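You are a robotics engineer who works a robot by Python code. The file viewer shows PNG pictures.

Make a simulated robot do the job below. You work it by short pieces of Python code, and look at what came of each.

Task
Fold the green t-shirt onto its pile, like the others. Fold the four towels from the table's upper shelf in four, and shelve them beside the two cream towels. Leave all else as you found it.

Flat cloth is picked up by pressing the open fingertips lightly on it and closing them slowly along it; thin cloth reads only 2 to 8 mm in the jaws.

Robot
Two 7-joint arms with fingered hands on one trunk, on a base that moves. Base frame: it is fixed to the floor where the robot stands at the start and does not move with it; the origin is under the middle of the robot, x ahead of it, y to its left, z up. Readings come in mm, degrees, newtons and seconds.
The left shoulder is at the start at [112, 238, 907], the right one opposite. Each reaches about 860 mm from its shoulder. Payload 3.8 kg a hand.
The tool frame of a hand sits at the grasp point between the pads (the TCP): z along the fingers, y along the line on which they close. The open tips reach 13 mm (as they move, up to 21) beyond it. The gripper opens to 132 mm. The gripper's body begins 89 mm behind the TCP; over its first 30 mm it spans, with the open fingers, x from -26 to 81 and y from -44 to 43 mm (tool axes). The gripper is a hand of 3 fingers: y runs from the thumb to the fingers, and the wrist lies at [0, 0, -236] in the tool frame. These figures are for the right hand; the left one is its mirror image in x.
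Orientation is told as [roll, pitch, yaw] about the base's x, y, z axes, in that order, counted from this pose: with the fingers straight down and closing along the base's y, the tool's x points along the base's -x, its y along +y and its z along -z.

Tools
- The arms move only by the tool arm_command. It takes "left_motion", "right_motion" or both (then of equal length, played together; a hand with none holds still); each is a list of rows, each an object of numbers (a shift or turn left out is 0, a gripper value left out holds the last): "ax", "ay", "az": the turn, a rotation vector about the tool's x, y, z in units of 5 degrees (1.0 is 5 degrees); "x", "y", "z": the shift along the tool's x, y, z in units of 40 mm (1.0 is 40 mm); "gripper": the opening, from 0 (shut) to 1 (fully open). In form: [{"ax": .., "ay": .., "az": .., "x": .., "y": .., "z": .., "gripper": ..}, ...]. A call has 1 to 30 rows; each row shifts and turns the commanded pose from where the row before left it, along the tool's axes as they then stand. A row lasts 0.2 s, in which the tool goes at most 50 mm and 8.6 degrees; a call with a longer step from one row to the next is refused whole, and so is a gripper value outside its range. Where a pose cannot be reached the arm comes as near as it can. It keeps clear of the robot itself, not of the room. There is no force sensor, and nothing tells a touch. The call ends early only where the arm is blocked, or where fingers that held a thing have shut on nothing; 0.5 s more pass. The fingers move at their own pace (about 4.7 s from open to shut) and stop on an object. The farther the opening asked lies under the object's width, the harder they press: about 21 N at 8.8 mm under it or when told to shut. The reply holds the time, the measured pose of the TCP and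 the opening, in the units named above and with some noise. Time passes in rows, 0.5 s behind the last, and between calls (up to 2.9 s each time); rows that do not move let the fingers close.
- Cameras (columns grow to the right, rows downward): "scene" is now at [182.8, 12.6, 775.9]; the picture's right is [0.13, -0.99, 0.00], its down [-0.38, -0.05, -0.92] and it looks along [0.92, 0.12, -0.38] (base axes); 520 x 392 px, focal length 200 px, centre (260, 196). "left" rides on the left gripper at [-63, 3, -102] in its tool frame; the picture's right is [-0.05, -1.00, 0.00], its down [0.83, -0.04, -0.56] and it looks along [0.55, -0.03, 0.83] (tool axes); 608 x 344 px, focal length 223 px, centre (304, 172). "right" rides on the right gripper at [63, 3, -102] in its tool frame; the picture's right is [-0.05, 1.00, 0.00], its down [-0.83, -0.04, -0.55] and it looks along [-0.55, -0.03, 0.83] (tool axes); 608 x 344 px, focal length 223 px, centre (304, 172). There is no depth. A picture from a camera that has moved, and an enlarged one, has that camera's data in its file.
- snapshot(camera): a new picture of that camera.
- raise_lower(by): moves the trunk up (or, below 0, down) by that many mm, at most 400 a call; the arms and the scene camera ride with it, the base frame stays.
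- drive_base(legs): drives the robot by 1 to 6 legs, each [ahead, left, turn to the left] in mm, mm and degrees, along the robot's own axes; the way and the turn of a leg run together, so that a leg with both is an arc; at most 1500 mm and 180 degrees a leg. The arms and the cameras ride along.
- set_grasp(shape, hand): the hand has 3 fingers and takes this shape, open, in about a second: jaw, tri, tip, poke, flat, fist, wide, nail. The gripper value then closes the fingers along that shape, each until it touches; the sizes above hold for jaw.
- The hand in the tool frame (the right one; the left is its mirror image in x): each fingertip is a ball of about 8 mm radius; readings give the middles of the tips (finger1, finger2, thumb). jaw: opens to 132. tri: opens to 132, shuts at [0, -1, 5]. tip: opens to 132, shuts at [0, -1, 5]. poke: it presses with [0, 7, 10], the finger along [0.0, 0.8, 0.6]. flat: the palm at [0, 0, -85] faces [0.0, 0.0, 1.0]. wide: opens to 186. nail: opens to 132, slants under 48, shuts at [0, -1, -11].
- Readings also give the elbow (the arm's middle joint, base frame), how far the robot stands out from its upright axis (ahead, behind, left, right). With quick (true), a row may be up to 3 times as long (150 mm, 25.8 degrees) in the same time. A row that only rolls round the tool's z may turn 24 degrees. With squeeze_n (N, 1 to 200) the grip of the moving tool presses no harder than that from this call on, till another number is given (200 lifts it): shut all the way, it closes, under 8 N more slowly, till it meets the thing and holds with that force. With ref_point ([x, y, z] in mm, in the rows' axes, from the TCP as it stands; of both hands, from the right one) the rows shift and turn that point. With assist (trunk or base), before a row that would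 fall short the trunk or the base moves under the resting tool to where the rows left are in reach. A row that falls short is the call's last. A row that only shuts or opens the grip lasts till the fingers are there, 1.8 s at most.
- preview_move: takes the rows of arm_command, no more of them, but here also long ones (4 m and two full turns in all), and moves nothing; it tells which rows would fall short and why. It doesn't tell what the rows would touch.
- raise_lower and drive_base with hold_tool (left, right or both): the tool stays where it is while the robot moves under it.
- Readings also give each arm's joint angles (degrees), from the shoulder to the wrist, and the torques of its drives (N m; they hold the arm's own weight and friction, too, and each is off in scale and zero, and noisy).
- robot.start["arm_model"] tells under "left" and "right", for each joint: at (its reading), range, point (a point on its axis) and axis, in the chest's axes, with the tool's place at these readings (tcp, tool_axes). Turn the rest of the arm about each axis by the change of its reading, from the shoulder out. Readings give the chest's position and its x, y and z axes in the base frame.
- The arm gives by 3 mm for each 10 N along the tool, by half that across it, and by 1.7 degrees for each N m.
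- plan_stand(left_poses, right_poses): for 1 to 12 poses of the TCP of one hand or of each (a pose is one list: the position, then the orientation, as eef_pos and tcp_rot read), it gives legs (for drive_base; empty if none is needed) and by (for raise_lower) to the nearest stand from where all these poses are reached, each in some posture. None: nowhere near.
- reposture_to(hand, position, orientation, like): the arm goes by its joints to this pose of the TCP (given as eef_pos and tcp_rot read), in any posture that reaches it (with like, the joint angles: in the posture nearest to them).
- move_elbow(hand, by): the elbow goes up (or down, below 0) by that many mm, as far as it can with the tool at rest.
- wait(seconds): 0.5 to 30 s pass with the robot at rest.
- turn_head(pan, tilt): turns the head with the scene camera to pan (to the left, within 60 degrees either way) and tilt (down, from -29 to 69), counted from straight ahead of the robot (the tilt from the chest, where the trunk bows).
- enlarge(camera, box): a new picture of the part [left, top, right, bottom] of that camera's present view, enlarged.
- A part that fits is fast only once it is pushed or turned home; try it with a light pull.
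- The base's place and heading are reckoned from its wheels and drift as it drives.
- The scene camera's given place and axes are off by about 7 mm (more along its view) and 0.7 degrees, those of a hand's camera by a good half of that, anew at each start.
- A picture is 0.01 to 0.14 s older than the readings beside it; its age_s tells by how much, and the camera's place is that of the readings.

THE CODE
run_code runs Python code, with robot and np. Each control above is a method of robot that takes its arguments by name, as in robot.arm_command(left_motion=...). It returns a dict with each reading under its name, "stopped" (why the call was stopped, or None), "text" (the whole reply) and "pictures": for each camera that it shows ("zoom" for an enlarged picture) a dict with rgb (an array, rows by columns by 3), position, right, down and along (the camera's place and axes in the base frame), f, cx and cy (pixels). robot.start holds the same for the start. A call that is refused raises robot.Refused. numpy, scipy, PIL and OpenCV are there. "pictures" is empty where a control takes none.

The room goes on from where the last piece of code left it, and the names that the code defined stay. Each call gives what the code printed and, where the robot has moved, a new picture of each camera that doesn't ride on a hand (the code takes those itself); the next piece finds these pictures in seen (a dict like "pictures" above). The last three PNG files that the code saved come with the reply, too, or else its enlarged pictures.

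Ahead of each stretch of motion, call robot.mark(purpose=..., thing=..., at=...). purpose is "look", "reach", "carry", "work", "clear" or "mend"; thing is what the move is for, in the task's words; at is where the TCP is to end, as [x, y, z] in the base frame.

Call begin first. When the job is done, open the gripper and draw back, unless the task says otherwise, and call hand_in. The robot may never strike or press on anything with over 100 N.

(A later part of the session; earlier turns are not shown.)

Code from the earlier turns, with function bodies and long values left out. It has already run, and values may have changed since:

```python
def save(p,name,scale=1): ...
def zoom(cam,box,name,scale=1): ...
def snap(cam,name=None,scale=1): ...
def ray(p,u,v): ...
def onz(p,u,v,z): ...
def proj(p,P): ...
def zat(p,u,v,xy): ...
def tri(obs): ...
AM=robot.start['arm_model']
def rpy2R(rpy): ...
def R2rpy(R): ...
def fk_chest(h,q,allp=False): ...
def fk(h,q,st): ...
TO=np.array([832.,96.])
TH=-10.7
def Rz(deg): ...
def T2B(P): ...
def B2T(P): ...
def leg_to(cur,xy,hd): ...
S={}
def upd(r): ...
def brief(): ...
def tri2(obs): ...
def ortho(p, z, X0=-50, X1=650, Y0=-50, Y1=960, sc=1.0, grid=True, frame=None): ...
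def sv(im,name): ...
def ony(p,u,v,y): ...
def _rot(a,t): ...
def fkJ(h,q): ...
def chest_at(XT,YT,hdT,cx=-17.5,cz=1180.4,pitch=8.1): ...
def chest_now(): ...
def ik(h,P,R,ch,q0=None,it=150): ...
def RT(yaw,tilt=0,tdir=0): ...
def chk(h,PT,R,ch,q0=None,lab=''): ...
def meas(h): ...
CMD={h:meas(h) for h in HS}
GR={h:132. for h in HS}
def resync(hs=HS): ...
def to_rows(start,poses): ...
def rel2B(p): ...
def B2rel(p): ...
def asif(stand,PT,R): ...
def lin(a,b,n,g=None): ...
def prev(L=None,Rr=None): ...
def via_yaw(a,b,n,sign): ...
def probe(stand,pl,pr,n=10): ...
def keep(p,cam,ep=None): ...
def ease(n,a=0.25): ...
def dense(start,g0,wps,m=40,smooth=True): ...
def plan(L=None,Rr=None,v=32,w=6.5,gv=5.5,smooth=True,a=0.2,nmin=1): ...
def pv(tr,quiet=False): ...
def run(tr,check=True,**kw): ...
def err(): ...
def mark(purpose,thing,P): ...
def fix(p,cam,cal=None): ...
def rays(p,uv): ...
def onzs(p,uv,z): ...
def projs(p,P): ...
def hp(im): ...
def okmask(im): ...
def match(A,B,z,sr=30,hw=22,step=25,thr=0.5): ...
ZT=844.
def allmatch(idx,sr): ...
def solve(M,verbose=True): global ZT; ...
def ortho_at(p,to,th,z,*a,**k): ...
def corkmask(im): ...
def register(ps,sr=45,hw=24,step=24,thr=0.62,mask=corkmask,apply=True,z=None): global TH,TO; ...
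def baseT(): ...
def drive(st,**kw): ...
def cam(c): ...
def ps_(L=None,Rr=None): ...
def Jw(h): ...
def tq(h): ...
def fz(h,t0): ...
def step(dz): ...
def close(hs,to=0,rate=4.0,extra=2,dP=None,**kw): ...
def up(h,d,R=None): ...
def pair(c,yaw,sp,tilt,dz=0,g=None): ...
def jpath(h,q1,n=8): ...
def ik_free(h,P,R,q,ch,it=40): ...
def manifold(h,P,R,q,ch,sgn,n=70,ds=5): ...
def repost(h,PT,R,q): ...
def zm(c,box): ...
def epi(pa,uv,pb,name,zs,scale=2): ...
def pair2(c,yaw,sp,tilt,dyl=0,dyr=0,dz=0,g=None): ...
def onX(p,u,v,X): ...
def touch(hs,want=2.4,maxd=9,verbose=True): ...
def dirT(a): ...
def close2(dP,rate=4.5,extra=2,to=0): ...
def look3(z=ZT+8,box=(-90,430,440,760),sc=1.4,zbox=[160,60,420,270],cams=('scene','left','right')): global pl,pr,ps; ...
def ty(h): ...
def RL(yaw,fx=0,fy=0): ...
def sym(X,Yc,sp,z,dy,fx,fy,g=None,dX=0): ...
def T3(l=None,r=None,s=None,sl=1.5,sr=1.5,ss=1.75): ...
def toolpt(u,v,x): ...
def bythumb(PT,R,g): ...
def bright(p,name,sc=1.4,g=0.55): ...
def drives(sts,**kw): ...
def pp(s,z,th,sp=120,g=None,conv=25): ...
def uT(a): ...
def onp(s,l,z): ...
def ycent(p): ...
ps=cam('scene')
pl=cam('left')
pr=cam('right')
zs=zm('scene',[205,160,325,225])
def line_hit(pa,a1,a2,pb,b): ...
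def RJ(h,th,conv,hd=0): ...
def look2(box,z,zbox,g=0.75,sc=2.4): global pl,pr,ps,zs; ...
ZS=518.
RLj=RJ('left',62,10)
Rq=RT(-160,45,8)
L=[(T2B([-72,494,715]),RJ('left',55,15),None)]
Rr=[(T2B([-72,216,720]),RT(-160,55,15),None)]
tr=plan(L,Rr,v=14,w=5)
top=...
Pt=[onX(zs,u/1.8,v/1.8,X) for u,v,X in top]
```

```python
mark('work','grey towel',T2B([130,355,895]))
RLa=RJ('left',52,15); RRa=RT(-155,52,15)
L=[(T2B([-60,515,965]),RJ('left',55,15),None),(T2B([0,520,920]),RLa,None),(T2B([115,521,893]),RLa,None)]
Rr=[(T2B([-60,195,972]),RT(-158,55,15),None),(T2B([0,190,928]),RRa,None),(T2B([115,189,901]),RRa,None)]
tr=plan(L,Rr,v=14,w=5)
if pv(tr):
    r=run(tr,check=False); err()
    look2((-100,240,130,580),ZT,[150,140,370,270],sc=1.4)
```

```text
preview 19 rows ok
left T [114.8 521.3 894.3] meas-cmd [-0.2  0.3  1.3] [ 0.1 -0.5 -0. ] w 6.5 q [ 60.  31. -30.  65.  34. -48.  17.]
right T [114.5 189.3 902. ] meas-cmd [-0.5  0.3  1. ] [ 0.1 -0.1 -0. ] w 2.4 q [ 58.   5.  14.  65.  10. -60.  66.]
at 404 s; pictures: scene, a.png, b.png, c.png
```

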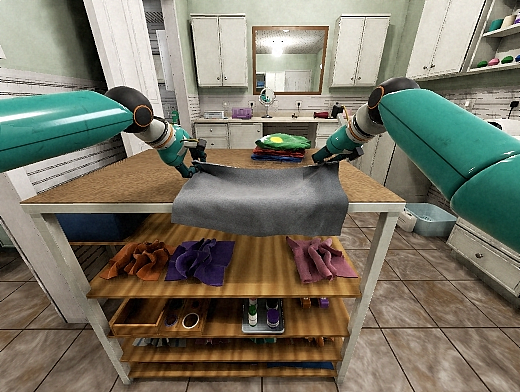

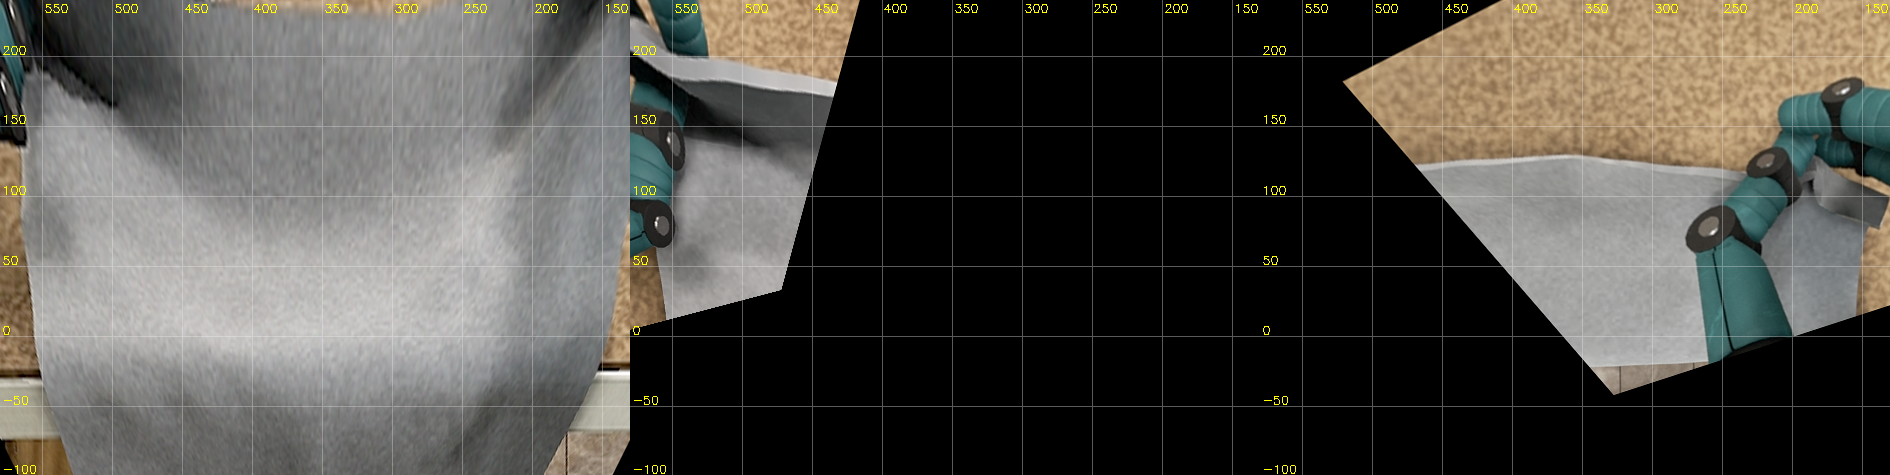

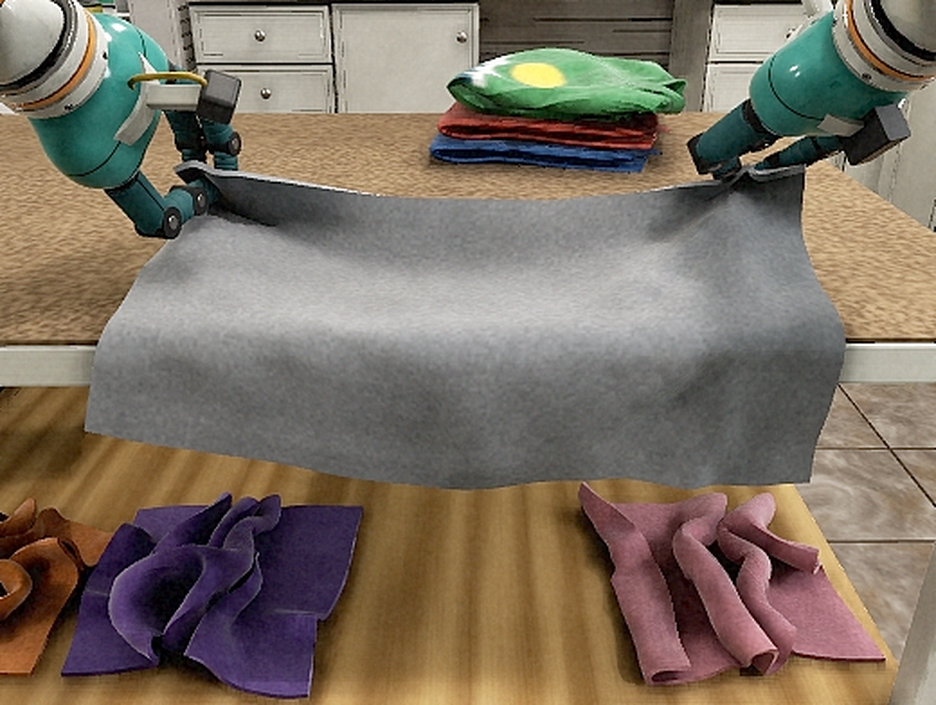

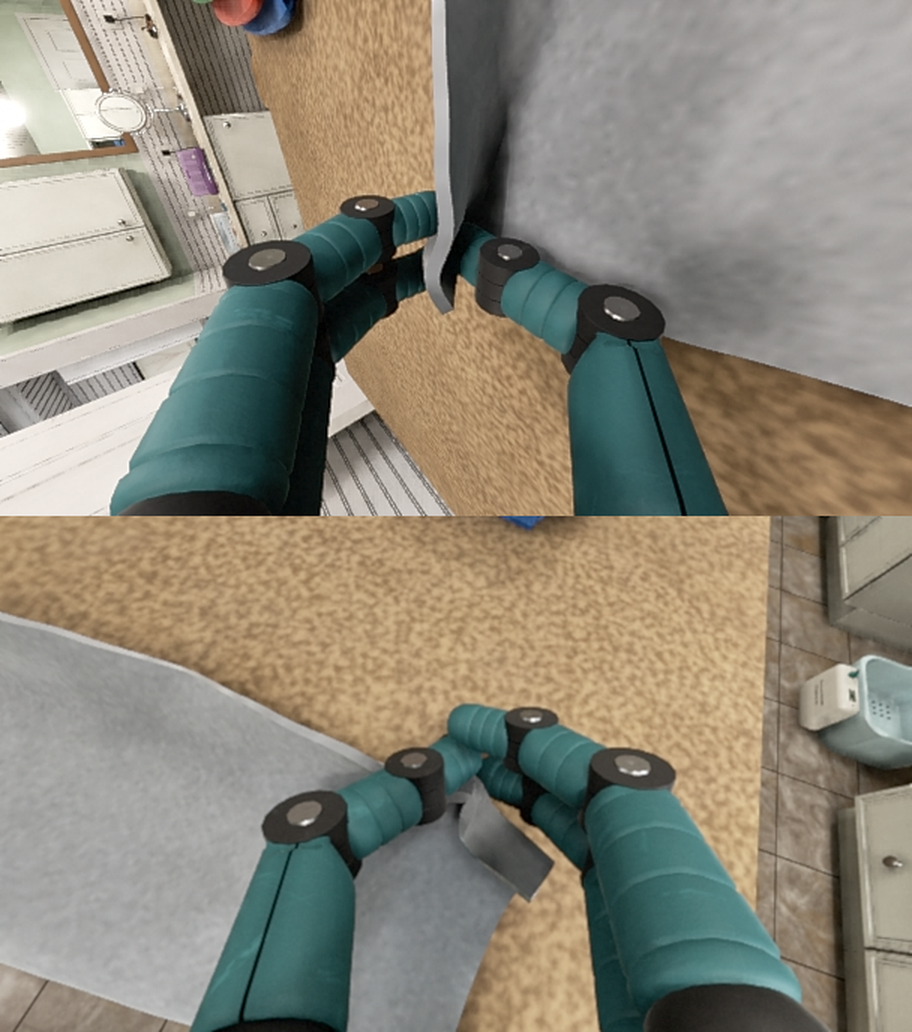

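```python
register([ps,pl,pr]); err()
print('table edge by scene',np.round(B2T(onz(zs,30/1.8,345/1.8,840))),np.round(B2T(onz(zs,900/1.8,342/1.8,840))))
for n,(u,v) in dict(bl=(86,431),b1=(280,465),bm=(470,489),b2=(680,485),br=(811,482)).items(): print(n,np.round(onX(zs,u/1.8,v/1.8,-32)))
print(np.round(B2T(onz(zs,105/1.8,328/1.8,845))),np.round(B2T(onz(zs,843/1.8,338/1.8,845))))
```

```text
register n 169 inliers 122 shift [-2.98 -6.63  1.43] at [307.73 369.38]
left T [108.1 509.8 894.3] meas-cmd [-0.2  0.3  1.3] [ 0.1 -0.5 -0. ] w 6.5 q [ 60.  31. -30.  65.  34. -48.  17.]
right T [116.1 177.9 902. ] meas-cmd [-0.5  0.3  1. ] [ 0.1 -0.1 -0. ] w 2.4 q [ 58.   5.  14.  65.  10. -60.  66.]
table edge by scene [-27. 577. 840.] [ -8. 103. 840.]
bl [-32. 554. 789.]
b1 [-32. 447. 768.]
bm [-32. 339. 754.]
b2 [-32. 220. 759.]
br [-32. 147. 763.]
[-15. 540. 845.] [-15. 138. 845.]
at 404 s; pictures: none, as the robot has not moved
```

```python
def align(P1,P2,X0=-18):
    """set the table frame by two points (T) on the table's front edge"""
    global TO,TH
    P1=np.array(P1[:2],float);P2=np.array(P2[:2],float); m=(P1+P2)/2; mB=T2B(m); d=P1-P2
    if d[1]<0: d=-d
    TH=TH+np.degrees(np.arctan2(-d[0],d[1])); TO=mB-Rz(TH)[:2,:2]@np.array([X0,m[1]])
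align([-21,577],[-7,103]); err()
pL=B2T(CMD['left'][0]); pR=B2T(CMD['right'][0])
L=[(T2B(pL+[40,1,-3]),CMD['left'][1],None)]; Rr=[(T2B(pR+[66,0,-3]),CMD['right'][1],None)]
tr=plan(L,Rr,v=12,w=5)
if pv(tr):
    r=run(tr,check=False); err()
    look2((-100,240,110,580),ZT,[150,140,370,270],sc=1.35)
```

```text
left T [109.  506.2 894.3] meas-cmd [-0.2  0.3  1.3] [ 0.1 -0.5 -0. ] w 6.5 q [ 60.  31. -30.  65.  34. -48.  17.]
right T [107.2 174.1 902. ] meas-cmd [-0.5  0.3  1. ] [ 0.1 -0.1 -0. ] w 2.4 q [ 58.   5.  14.  65.  10. -60.  66.]
preview 7 rows ok
left T [149.  507.  891.1] meas-cmd [-0.2  0.2  1.1] [ 0.2  0.  -0. ] w 6.5 q [ 68.  26. -30.  46.  40. -41.   8.]
right T [173.8 174.3 899.3] meas-cmd [0.  0.5 1.3] [-0.  -0.   0.2] w 2.4 q [ 77.  10.  17.  25.  15. -40.  60.]
at 408 s; pictures: scene, a.png, b.png, c.png
```

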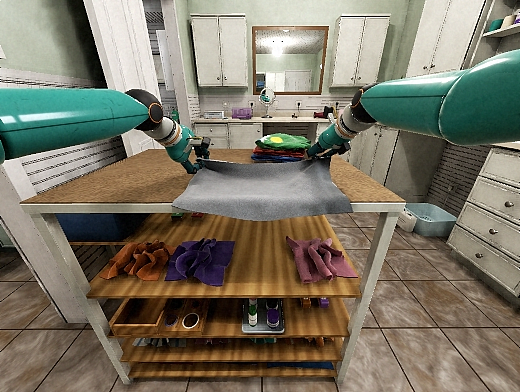

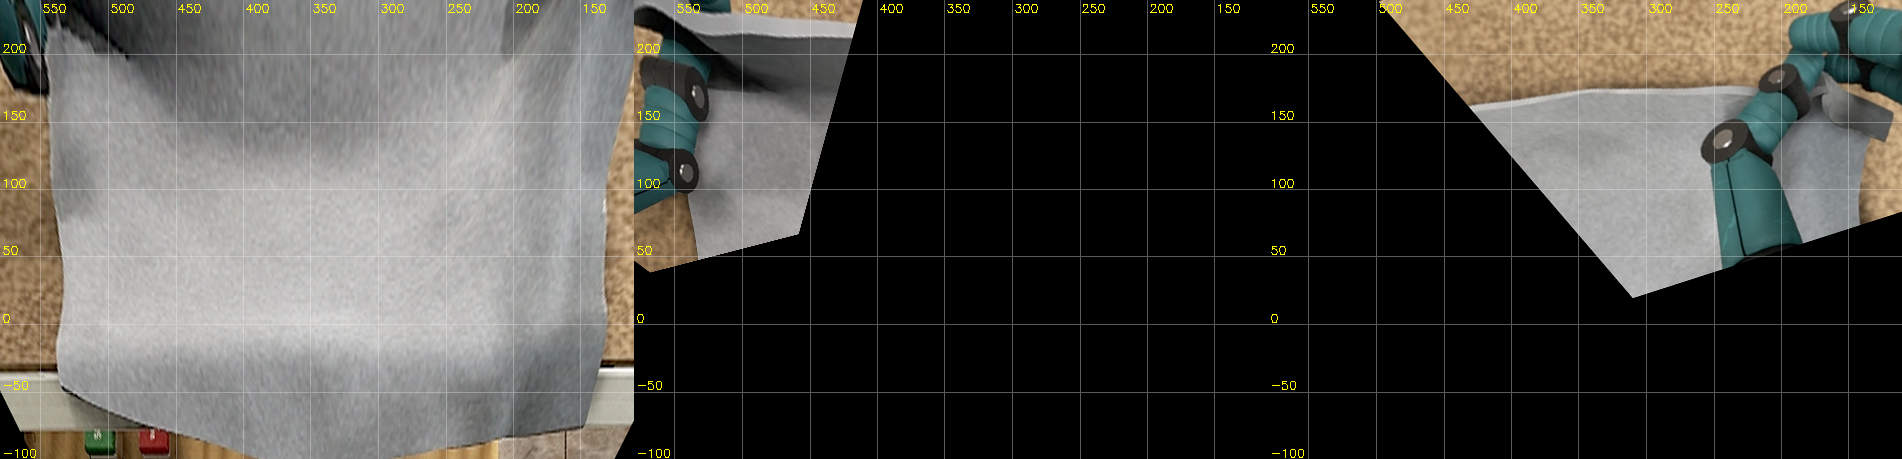

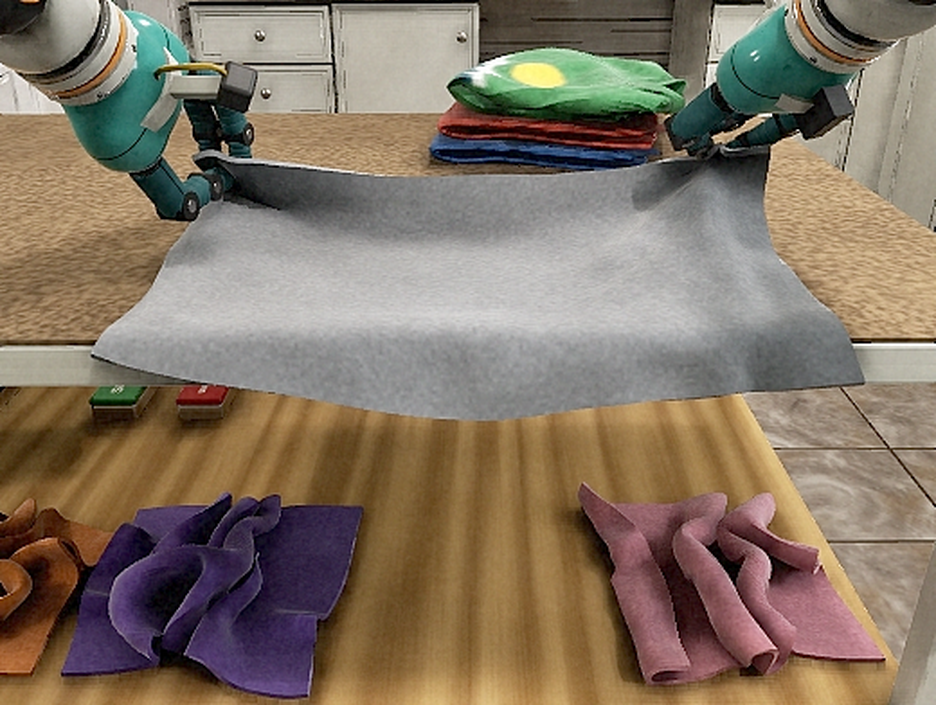

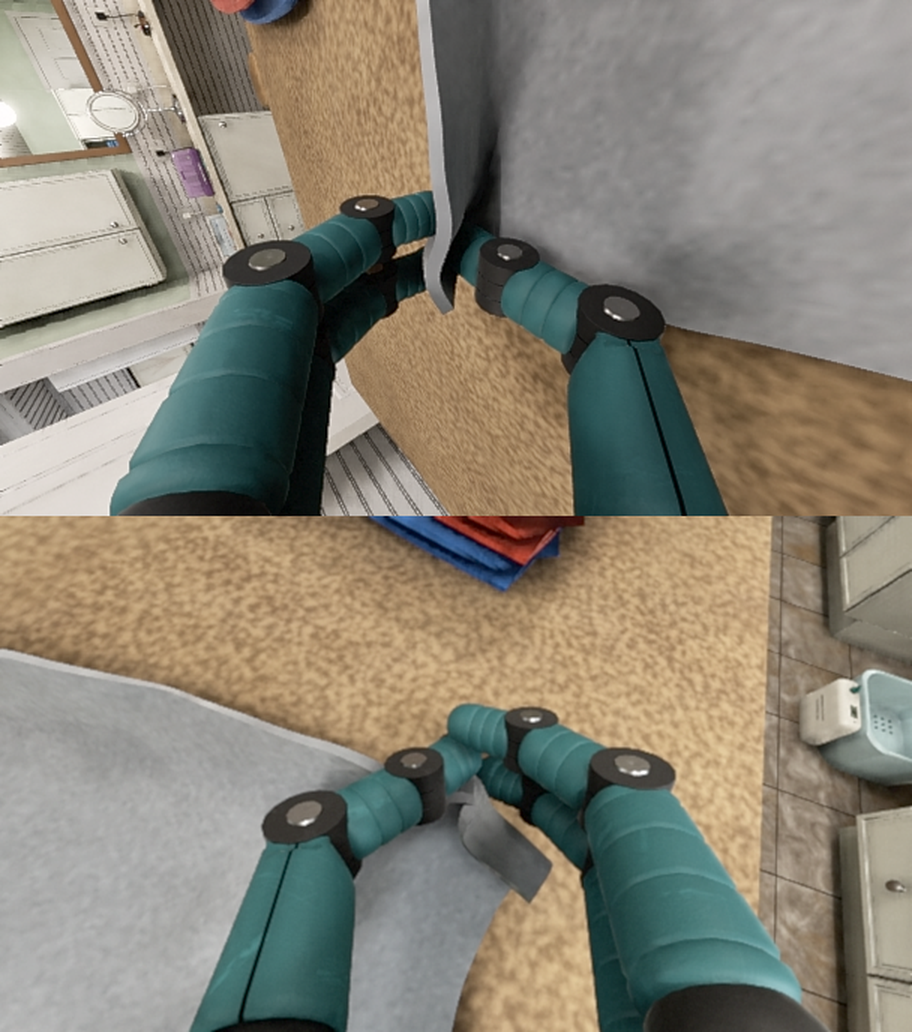

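```python
RRb=RT(-155,62,15); RLb=RJ('left',56,15)
L=[(T2B([153,508,888]),RLb,None)]; Rr=[(T2B([193,173,893]),RRb,None)]
tr=plan(L,Rr,v=10,w=4)
if pv(tr):
    r=run(tr,check=False); err()
    zs=zm('scene',[150,140,370,270])
    for n,(u,v) in dict().items(): pass
    bright(zs,'d.png',1.8,0.75)
    L=[(T2B([135,508,915]),RLb,None),(T2B([80,508,932]),RLb,None),(T2B([22,508,915]),RJ('left',58,15),None),(T2B([-8,508,885]),RJ('left',60,15),None)]
    Rr=[(T2B([160,173,925]),RT(-155,58,15),None),(T2B([85,173,940]),RT(-155,56,15),None),(T2B([20,173,925]),RT(-155,56,15),None),(T2B([-12,173,895]),RT(-155,56,15),None)]
    tr=plan(L,Rr,v=13,w=4)
    if pv(tr):
        r=run(tr,check=False); err()
        look2((-100,200,110,580),ZT,[150,140,370,270],sc=1.35)
```

```text
preview 3 rows [('right hand would fall short', 'row 3 (row 3: the arm is stretched; short by 4.0 mm and 2.0 degrees; the last pose is in reach with the trunk moved by -50.0 mm; with assist the robot looks for a place from which the rows are in reach)')]
at 408 s; pictures: scene
```

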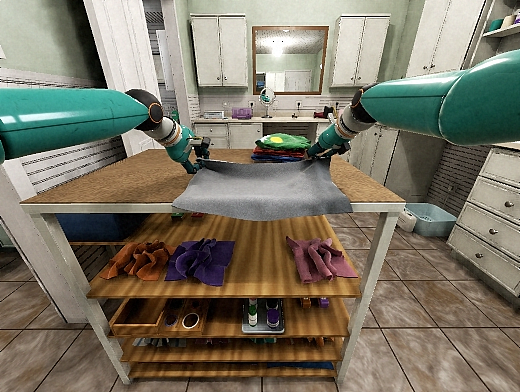

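```python
L=[(T2B([148,507.5,900]),RLa,None),(T2B([135,508,918]),RLb,None),(T2B([80,508,932]),RLb,None),(T2B([22,508,915]),RJ('left',58,15),None),(T2B([-8,508,885]),RJ('left',60,15),None)]
Rr=[(T2B([180,173.5,922]),RT(-155,53,15),None),(T2B([160,173,945]),RT(-155,54,15),None),(T2B([88,173,948]),RT(-155,56,15),None),(T2B([20,173,927]),RT(-155,56,15),None),(T2B([-12,173,895]),RT(-155,56,15),None)]
tr=plan(L,Rr,v=13,w=4)
if pv(tr):
    r=run(tr,check=False); err()
    look2((-100,200,110,580),ZT,[150,140,370,270],sc=1.35)
```

```text
preview 22 rows ok
left T [ -7.7 508.4 885.9] meas-cmd [0.3 0.4 0.9] [ 0.3 -0.  -0.1] w 6.5 q [ 38.  37. -27. 101.  17. -52.  33.]
right T [-11.9 173.6 895.9] meas-cmd [0.1 0.6 0.9] [ 0.  -0.1 -0.2] w 2.4 q [ 36.  -1.   9. 101.   9. -69.  66.]
at 413 s; pictures: scene, a.png, b.png, c.png
```

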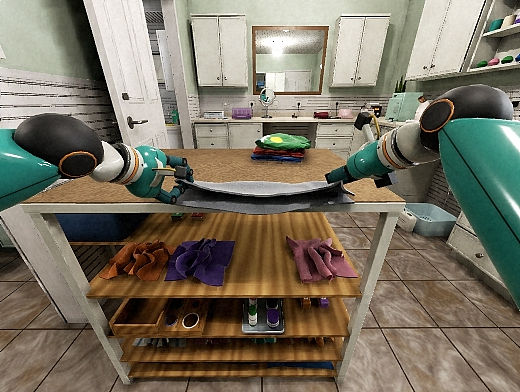

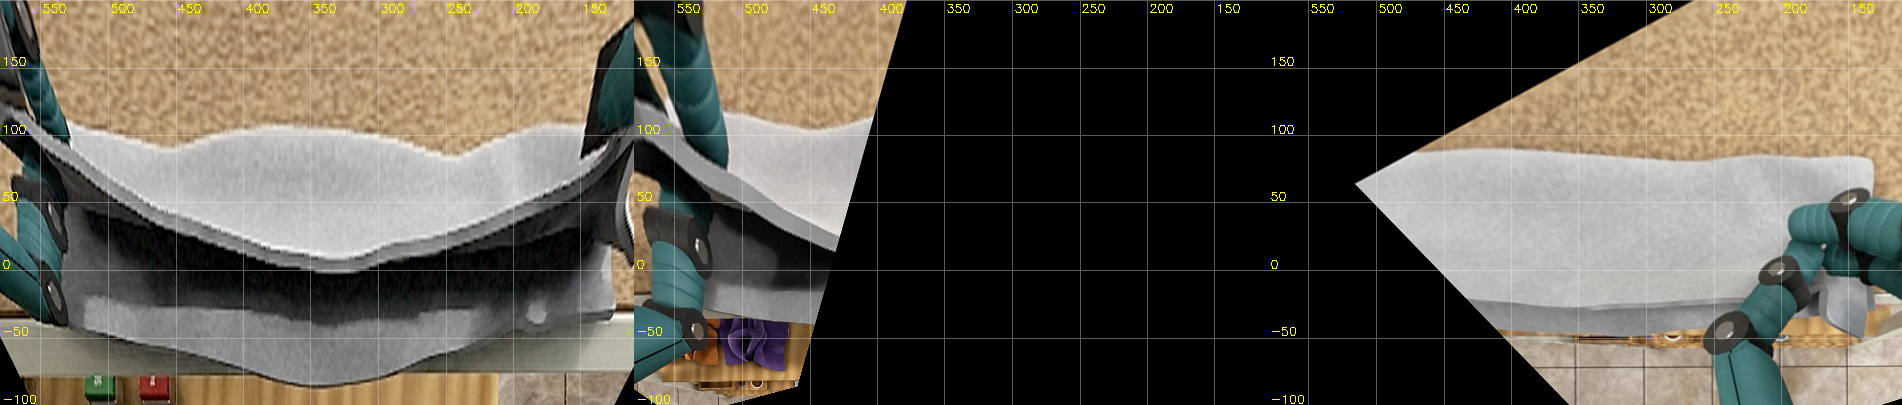

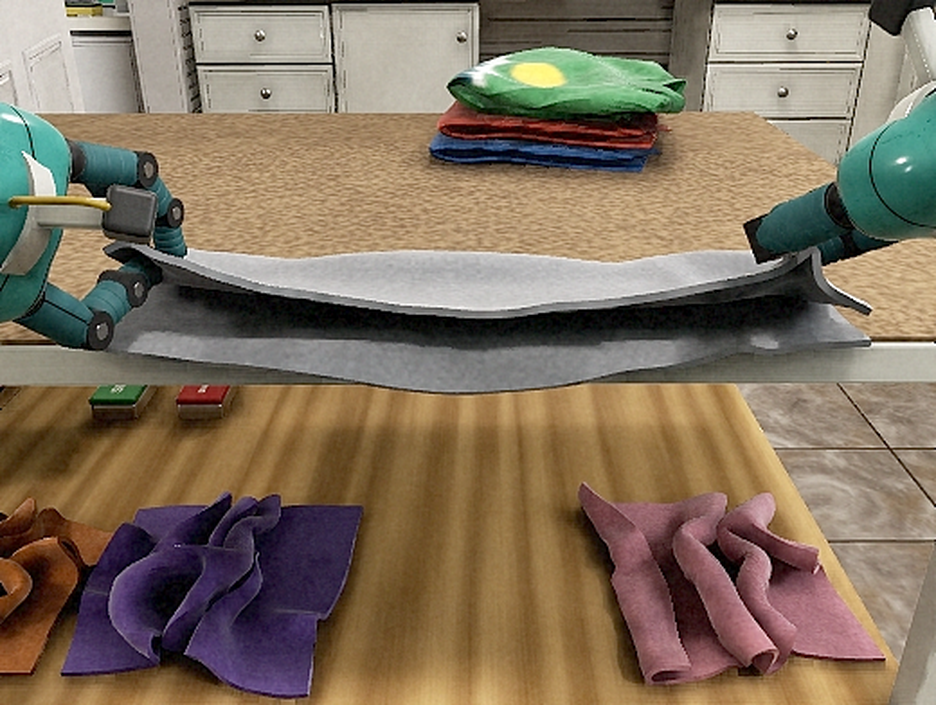

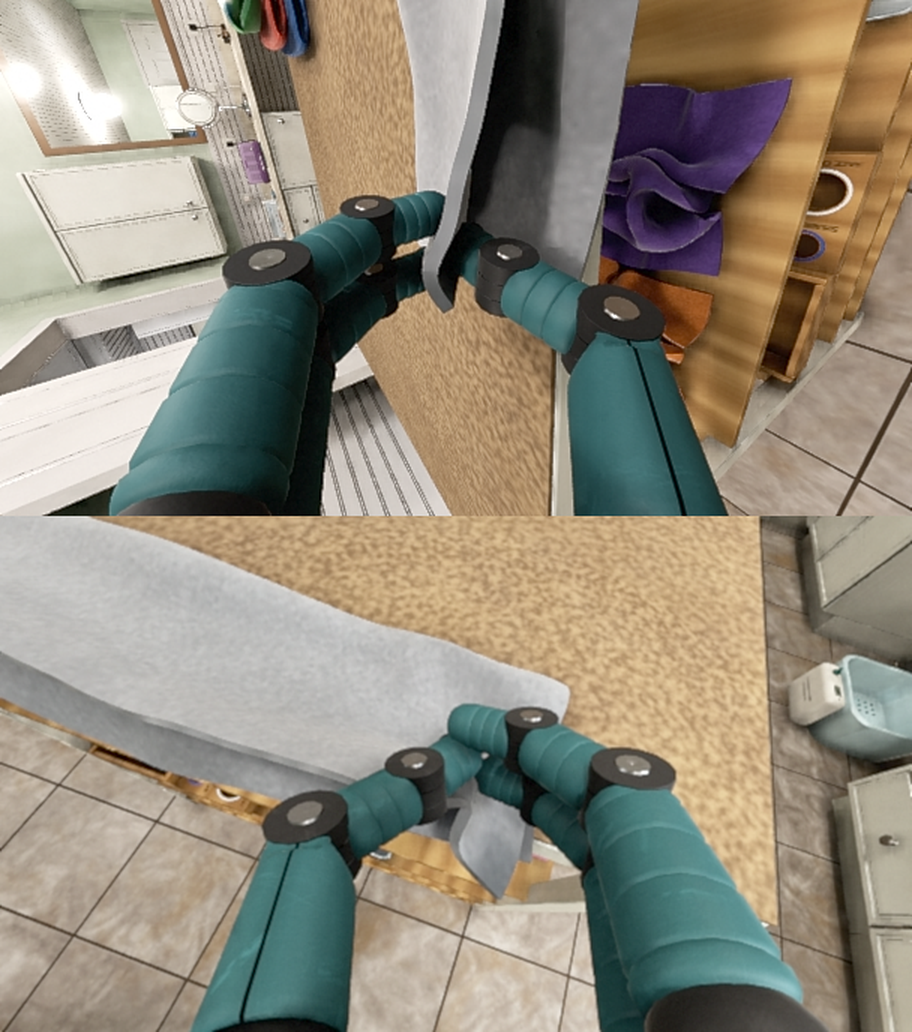

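```python
tr=plan([(T2B([-14,510,864]),RJ('left',60,15),None)],[(T2B([-14,171,867]),RT(-160,54,12),None)],v=9)
run(tr)
mark('clear','grey towel',T2B([-60,560,900]))
n=6
tr={'left':[(CMD['left'][0]+ty('left')*10*(i+1)/n,CMD['left'][1],28*(i+1)/n) for i in range(n)],'right':[(CMD['right'][0]+(ty('right')*8+np.array([0,0,4.]))*(i+1)/n,CMD['right'][1],28*(i+1)/n) for i in range(n)]}
run(tr,check=False)
L=[(T2B([-32,530,874]),RJ('left',60,15),30),(T2B([-70,560,885]),RJ('left',58,18),36),(T2B([-105,590,900]),RJ('left',55,20),40)]
Rr=[(T2B([-14,160,895]),RT(-162,50,10),32),(T2B([-20,115,925]),RT(-170,30,8),38),(T2B([-38,62,935]),RT(-180,8,0),44)]
tr=plan(L,Rr,v=16,w=6)
if pv(tr):
    run(tr,check=False)
    mark('reach','grey towel',T2B([28,135,855]))
    b=baseT(); drive((b[0]+62,b[1]+80,0)); err()
    look2((-100,200,80,580),ZT+4,[190,150,430,290],sc=1.25)
```

```text
preview 11 rows ok
base [-579.2   422.29    0.32] None head pan, tilt: [0.1, 24.9]
left T [-46.2 675.6 901.1] meas-cmd [0. 0. 0.] [0. 0. 0.] w 37.7 q [ 24.  58. -21. 120.  34. -50.  31.]
right T [ 26.6 149.1 936.1] meas-cmd [0. 0. 0.] [0. 0. 0.] w 42.8 q [  72.    2.   39.   71.  -25. -115.   71.]
at 421 s; pictures: scene, a.png, b.png, c.png
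```

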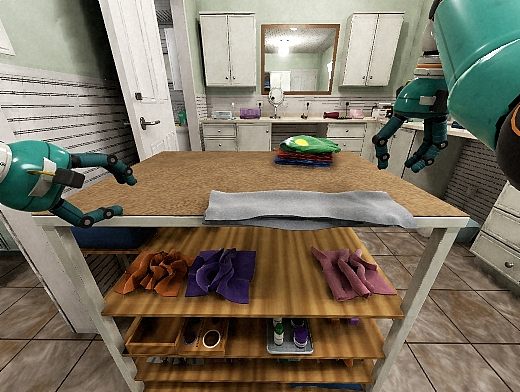

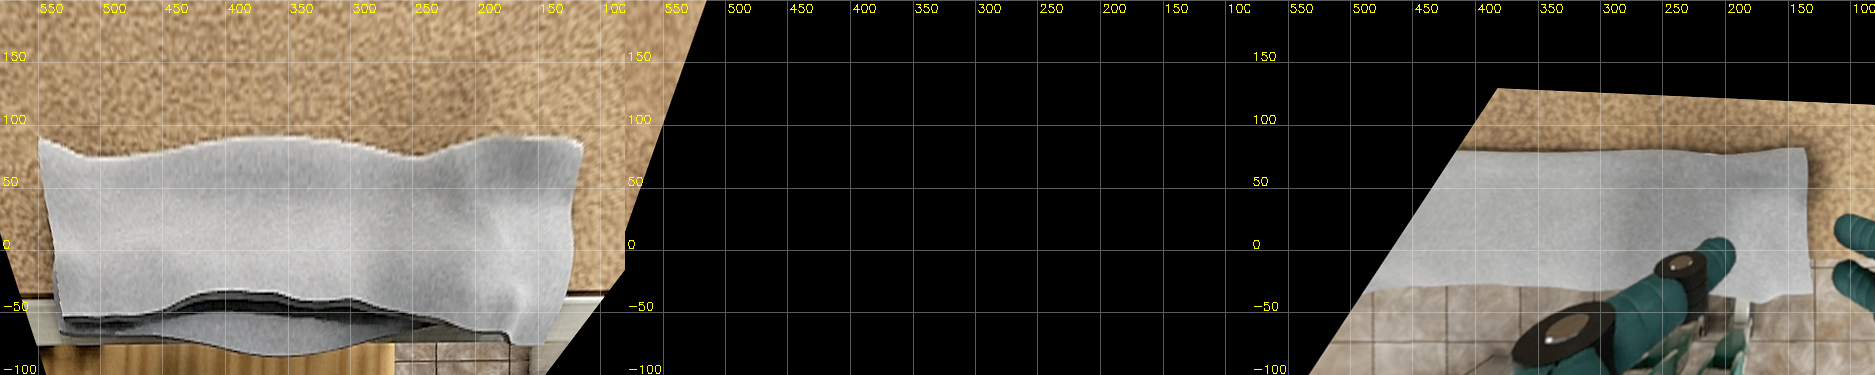

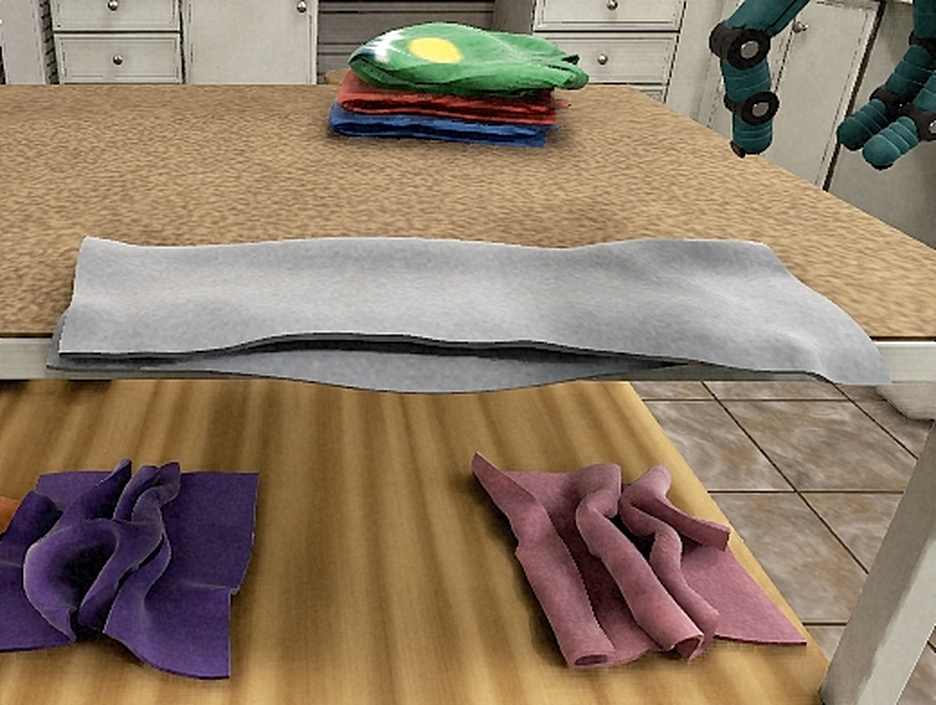

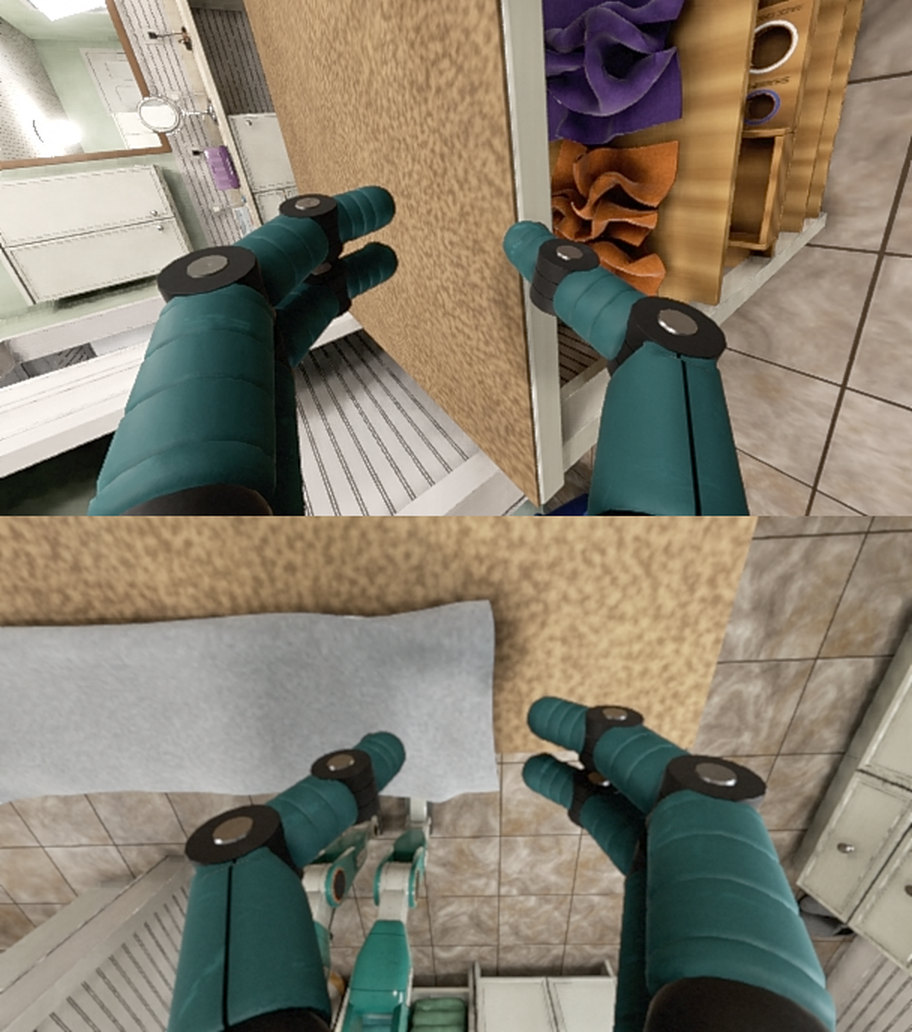

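```python
print(AM['right']['range'])
def lean(g,dz=5.): return min(14,np.degrees(np.arcsin(dz/(g+17))))
g0=48
tr=plan(None,[bythumb([25,166,895],RL(-180,5,lean(g0)),g0),bythumb([25,165,855],RL(-180,3,lean(g0)),g0)],v=12)
ok=pv(tr)
if not ok: print(chk('right',[25,133,858],RL(-180,3,5),chest_now()))
```

```text
[[-66.0, 170.0], [-23.0, 147.0], [-147.0, 147.0], [2.0, 144.0], [-164.0, 164.0], [-115.0, 115.0], [-172.0, 172.0]]
preview 8 rows ok
at 421 s; pictures: scene
```

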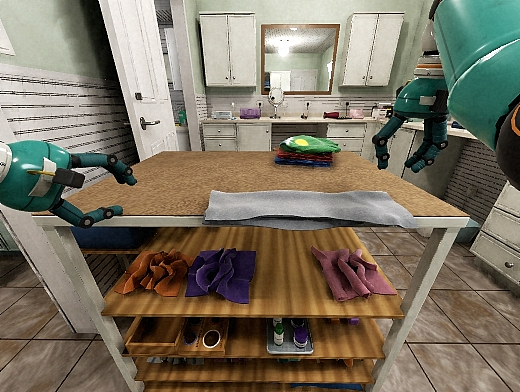

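```python
fold=[(T2B([25,158,880]),RL(-180,4,14),None),(T2B([25,205,945]),RL(-180,10,16),None),(T2B([25,335,990]),RL(-180,20,14),None),(T2B([25,455,945]),RL(-180,16,8),None),(T2B([25,512,880]),RL(-180,12,4),None)]
tr2=plan(None,[bythumb([25,166,895],RL(-180,5,4),g0),bythumb([25,165,855],RL(-180,3,4),g0)]+fold,v=20,smooth=False)
pv(tr2)
print(S['right_elbow'],B2T(np.array(S['right_elbow'])))
for P,R,_ in fold: chk('right',B2T(P),R,chest_now(),q0=[90,40,-60,70,70,-70,130])
```

```text
preview 31 rows ok
[631.9, 375.9, 1032.0] [-259.57  226.53 1032.  ]
 right [ 25. 158. 880.] err 0.0 0.0 [ 76.  52. -59.  61.  92. -78. 112.] elbowT [-275.    9. 1128.]
 right [ 25. 205. 945.] err 0.0 0.0 [ 79.  56. -57.  74.  91. -77. 123.] elbowT [-279.   -1. 1151.]
 right [ 25. 335. 990.] err 0.0 0.0 [ 84.  45. -55.  85.  74. -78. 145.] elbowT [-247.   56. 1153.]
 right [ 25. 455. 945.] err 0.0 0.0 [ 91.  22. -60.  64.  68. -81. 148.] elbowT [-222.  187. 1143.]
 right [ 25. 512. 880.] err 0.0 0.0 [ 94.   4. -65.  35.  70. -76. 140.] elbowT [-242.  292. 1133.]
at 421 s; pictures: scene
```

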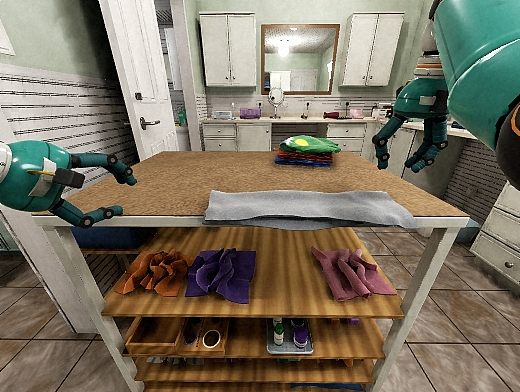

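```python
def thumbT(h): return B2T(CMD[h][0]+CMD[h][1]@np.array([0,-(GR[h]/2+9),4.]))
def endpinch(h,yaw,sg,fx=3,rate=4.):
    p=thumbT(h); g0=GR[h]; n=int(np.ceil(g0/rate)); seq=[]
    for i in range(n+2):
        f=min(1,(i+1)/n); g=g0*(1-f); ge=max(g,8)
        P,R,_=bythumb(p+[0,0,-1.0*f],RL(yaw,fx,sg*lean(ge)),ge); seq.append((P,R,g))
    return run({h:seq},check=False)
run(tr,check=False); touch(['right'],want=2.4,maxd=10); err()
endpinch('right',-180,1); err()
zs=zm('scene',[340,160,440,240]); bright(zs,'a.png',1.6,0.8); pr=cam('right'); bright(pr,'b.png',1.6,0.8)
```

```text
touch {'right': (np.float64(851.7), 853.9)}
left T [-46.4 676.  900.9] meas-cmd [-0.2  0.4 -0.2] [0. 0. 0.] w 37.7 q [ 24.  58. -21. 120.  34. -50.  31.]
right T [ 25.5 131.6 853.9] meas-cmd [ 0.6 -0.2  2.2] [-0.2 -0.4 -0.2] w 47.3 q [  69.    4.   43.   59.  -22. -107.   71.]
left T [-46.  675.8 901. ] meas-cmd [ 0.2  0.2 -0.1] [0. 0. 0.] w 37.7 q [ 24.  58. -21. 120.  34. -50.  31.]
right T [ 25.3 151.4 851.7] meas-cmd [ 0.4 -0.   1.1] [ 0.  -0.   0.2] w 5.8 q [  70.    5.   47.   58.  -18. -108.   71.]
at 428 s; pictures: scene, a.png, b.png
```

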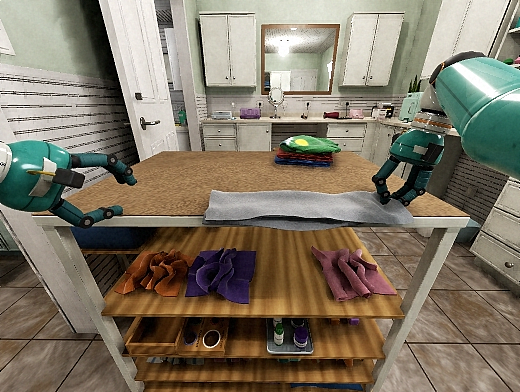

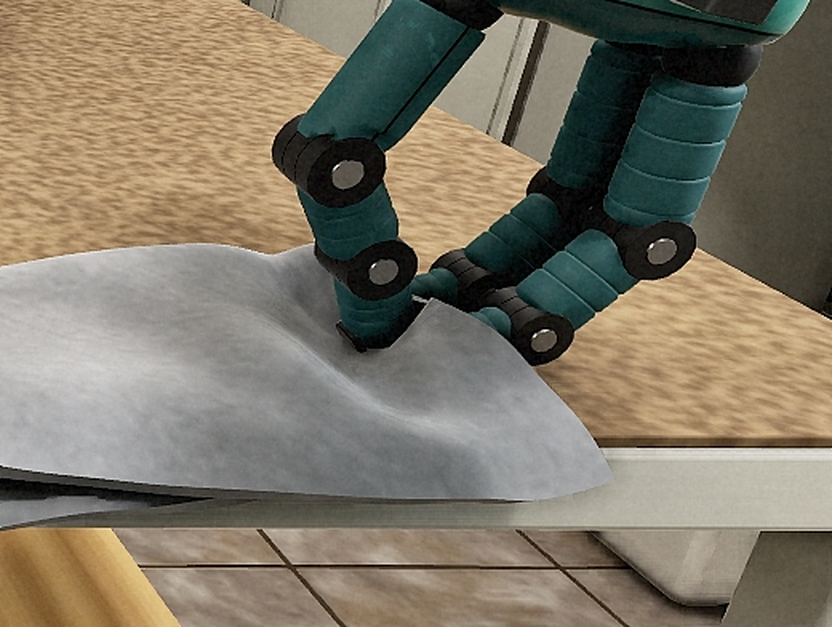

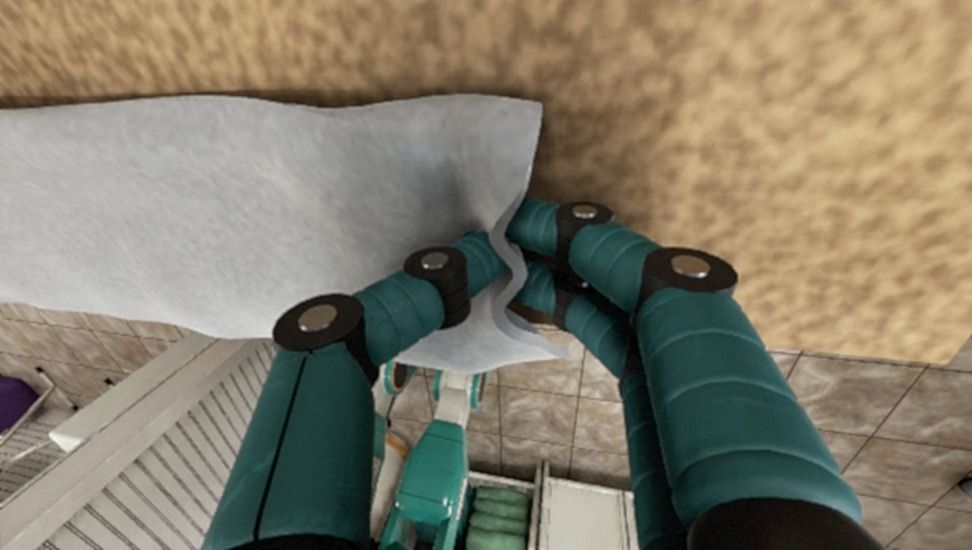

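```python
bright(zm('right',[280,110,390,240]),'a.png',1.6,0.7)
bright(zm('scene',[375,185,425,225]),'b.png',1.6,0.7)
```

```text
at 428 s; pictures: a.png, b.png
```

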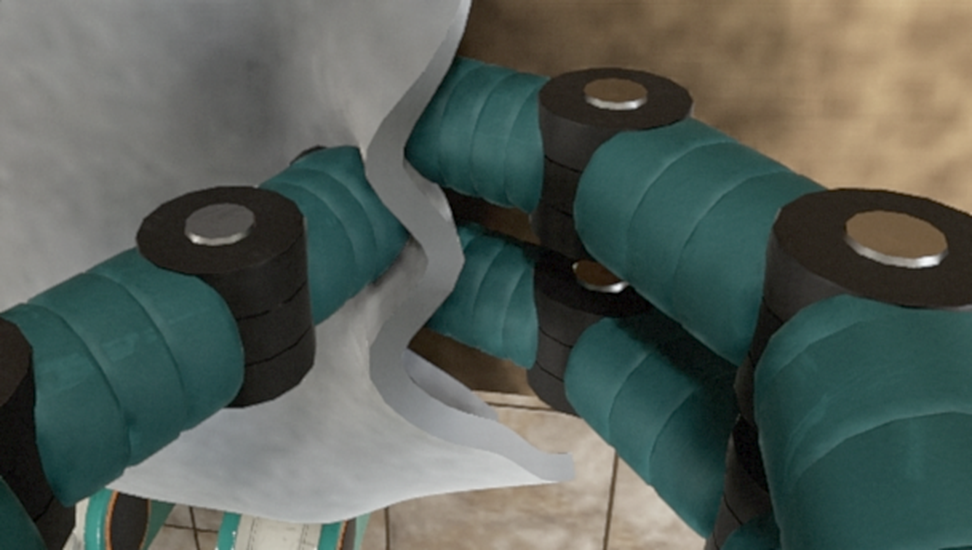

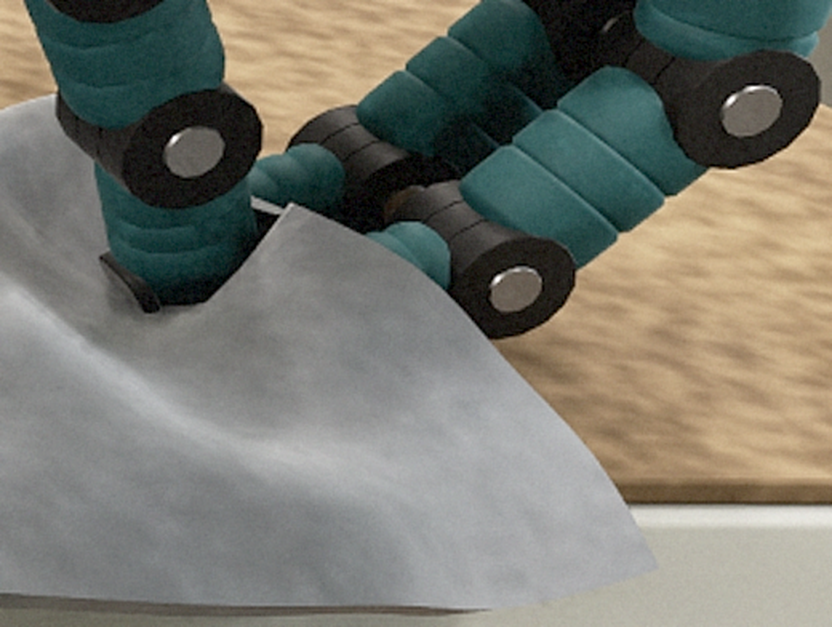

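```python
mark('work','grey towel',T2B([25,512,880]))
r=run(plan(None,[(T2B([25,153,870]),RL(-180,4,14),None),(T2B([25,165,900]),RL(-180,6,16),None)],v=10)); err()
zs=zm('scene',[335,150,445,240]); bright(zs,'a.png',1.7,0.7); pr=cam('right'); bright(pr,'b.png',1.6,0.8)
```

```text
left T [-46.  675.9 900.9] meas-cmd [ 0.2  0.3 -0.2] [0. 0. 0.] w 37.7 q [ 24.  58. -21. 120.  34. -50.  31.]
right T [ 25.4 165.7 899.8] meas-cmd [ 0.4  0.7 -0.2] [-0.1 -0.1  0.1] w 5.4 q [  72.    3.   49.   65.  -16. -114.   70.]
at 430 s; pictures: scene, a.png, b.png
```

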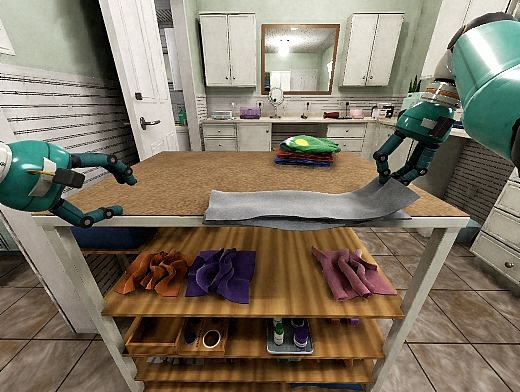

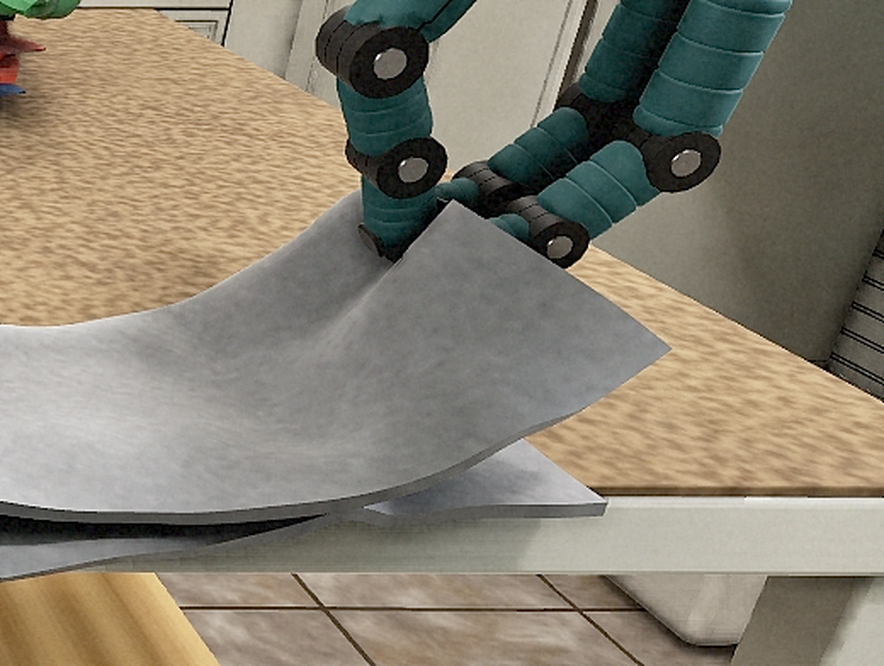

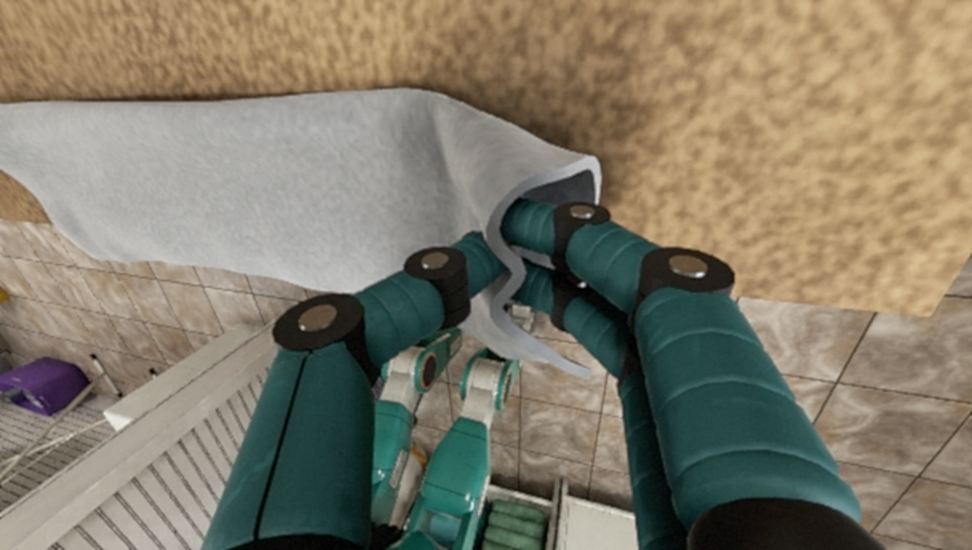

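```python
print('corner',np.round(B2T(onz(pr,934/1.6,316/1.6,840))),'side',np.round(B2T(onz(pr,970/1.6,215/1.6,840))),'front',np.round(B2T(onz(pr,760/1.6,302/1.6,840))))
print('scene corner',np.round(B2T(onz(cam('scene'),470,217,840))))
Yside=B2T(onz(pr,934/1.6,316/1.6,840))[1]
mark('mend','grey towel',T2B([22,Yside-8,866]))
r=run(plan(None,[(T2B([22,150,866]),RL(-180,8,22),None)],v=10))
b=baseT(); d=(Yside-8)-150; print(d)
drive((b[0],b[1]+d,b[2])); err()
look2((-100,200,-60,440),ZT+4,[190,150,430,290],sc=1.25)
```

```text
corner [-11.  -2. 840.] side [ 32.   6. 840.] front [-13.  59. 840.]
scene corner [-19.  -1. 840.]
-159.8469027039396
base [-583.34  259.86    0.12] None head pan, tilt: [0.1, 24.9]
left T [-46.4 517.9 901.2] meas-cmd [0. 0. 0.] [0. 0. 0.] w 37.7 q [ 24.  58. -21. 120.  34. -50.  31.]
right T [ 21.6  -7.6 866.3] meas-cmd [0. 0. 0.] [0. 0. 0.] w 5.4 q [  69.    4.   53.   64.  -10. -111.   67.]
at 433 s; pictures: scene, a.png, b.png, c.png
```

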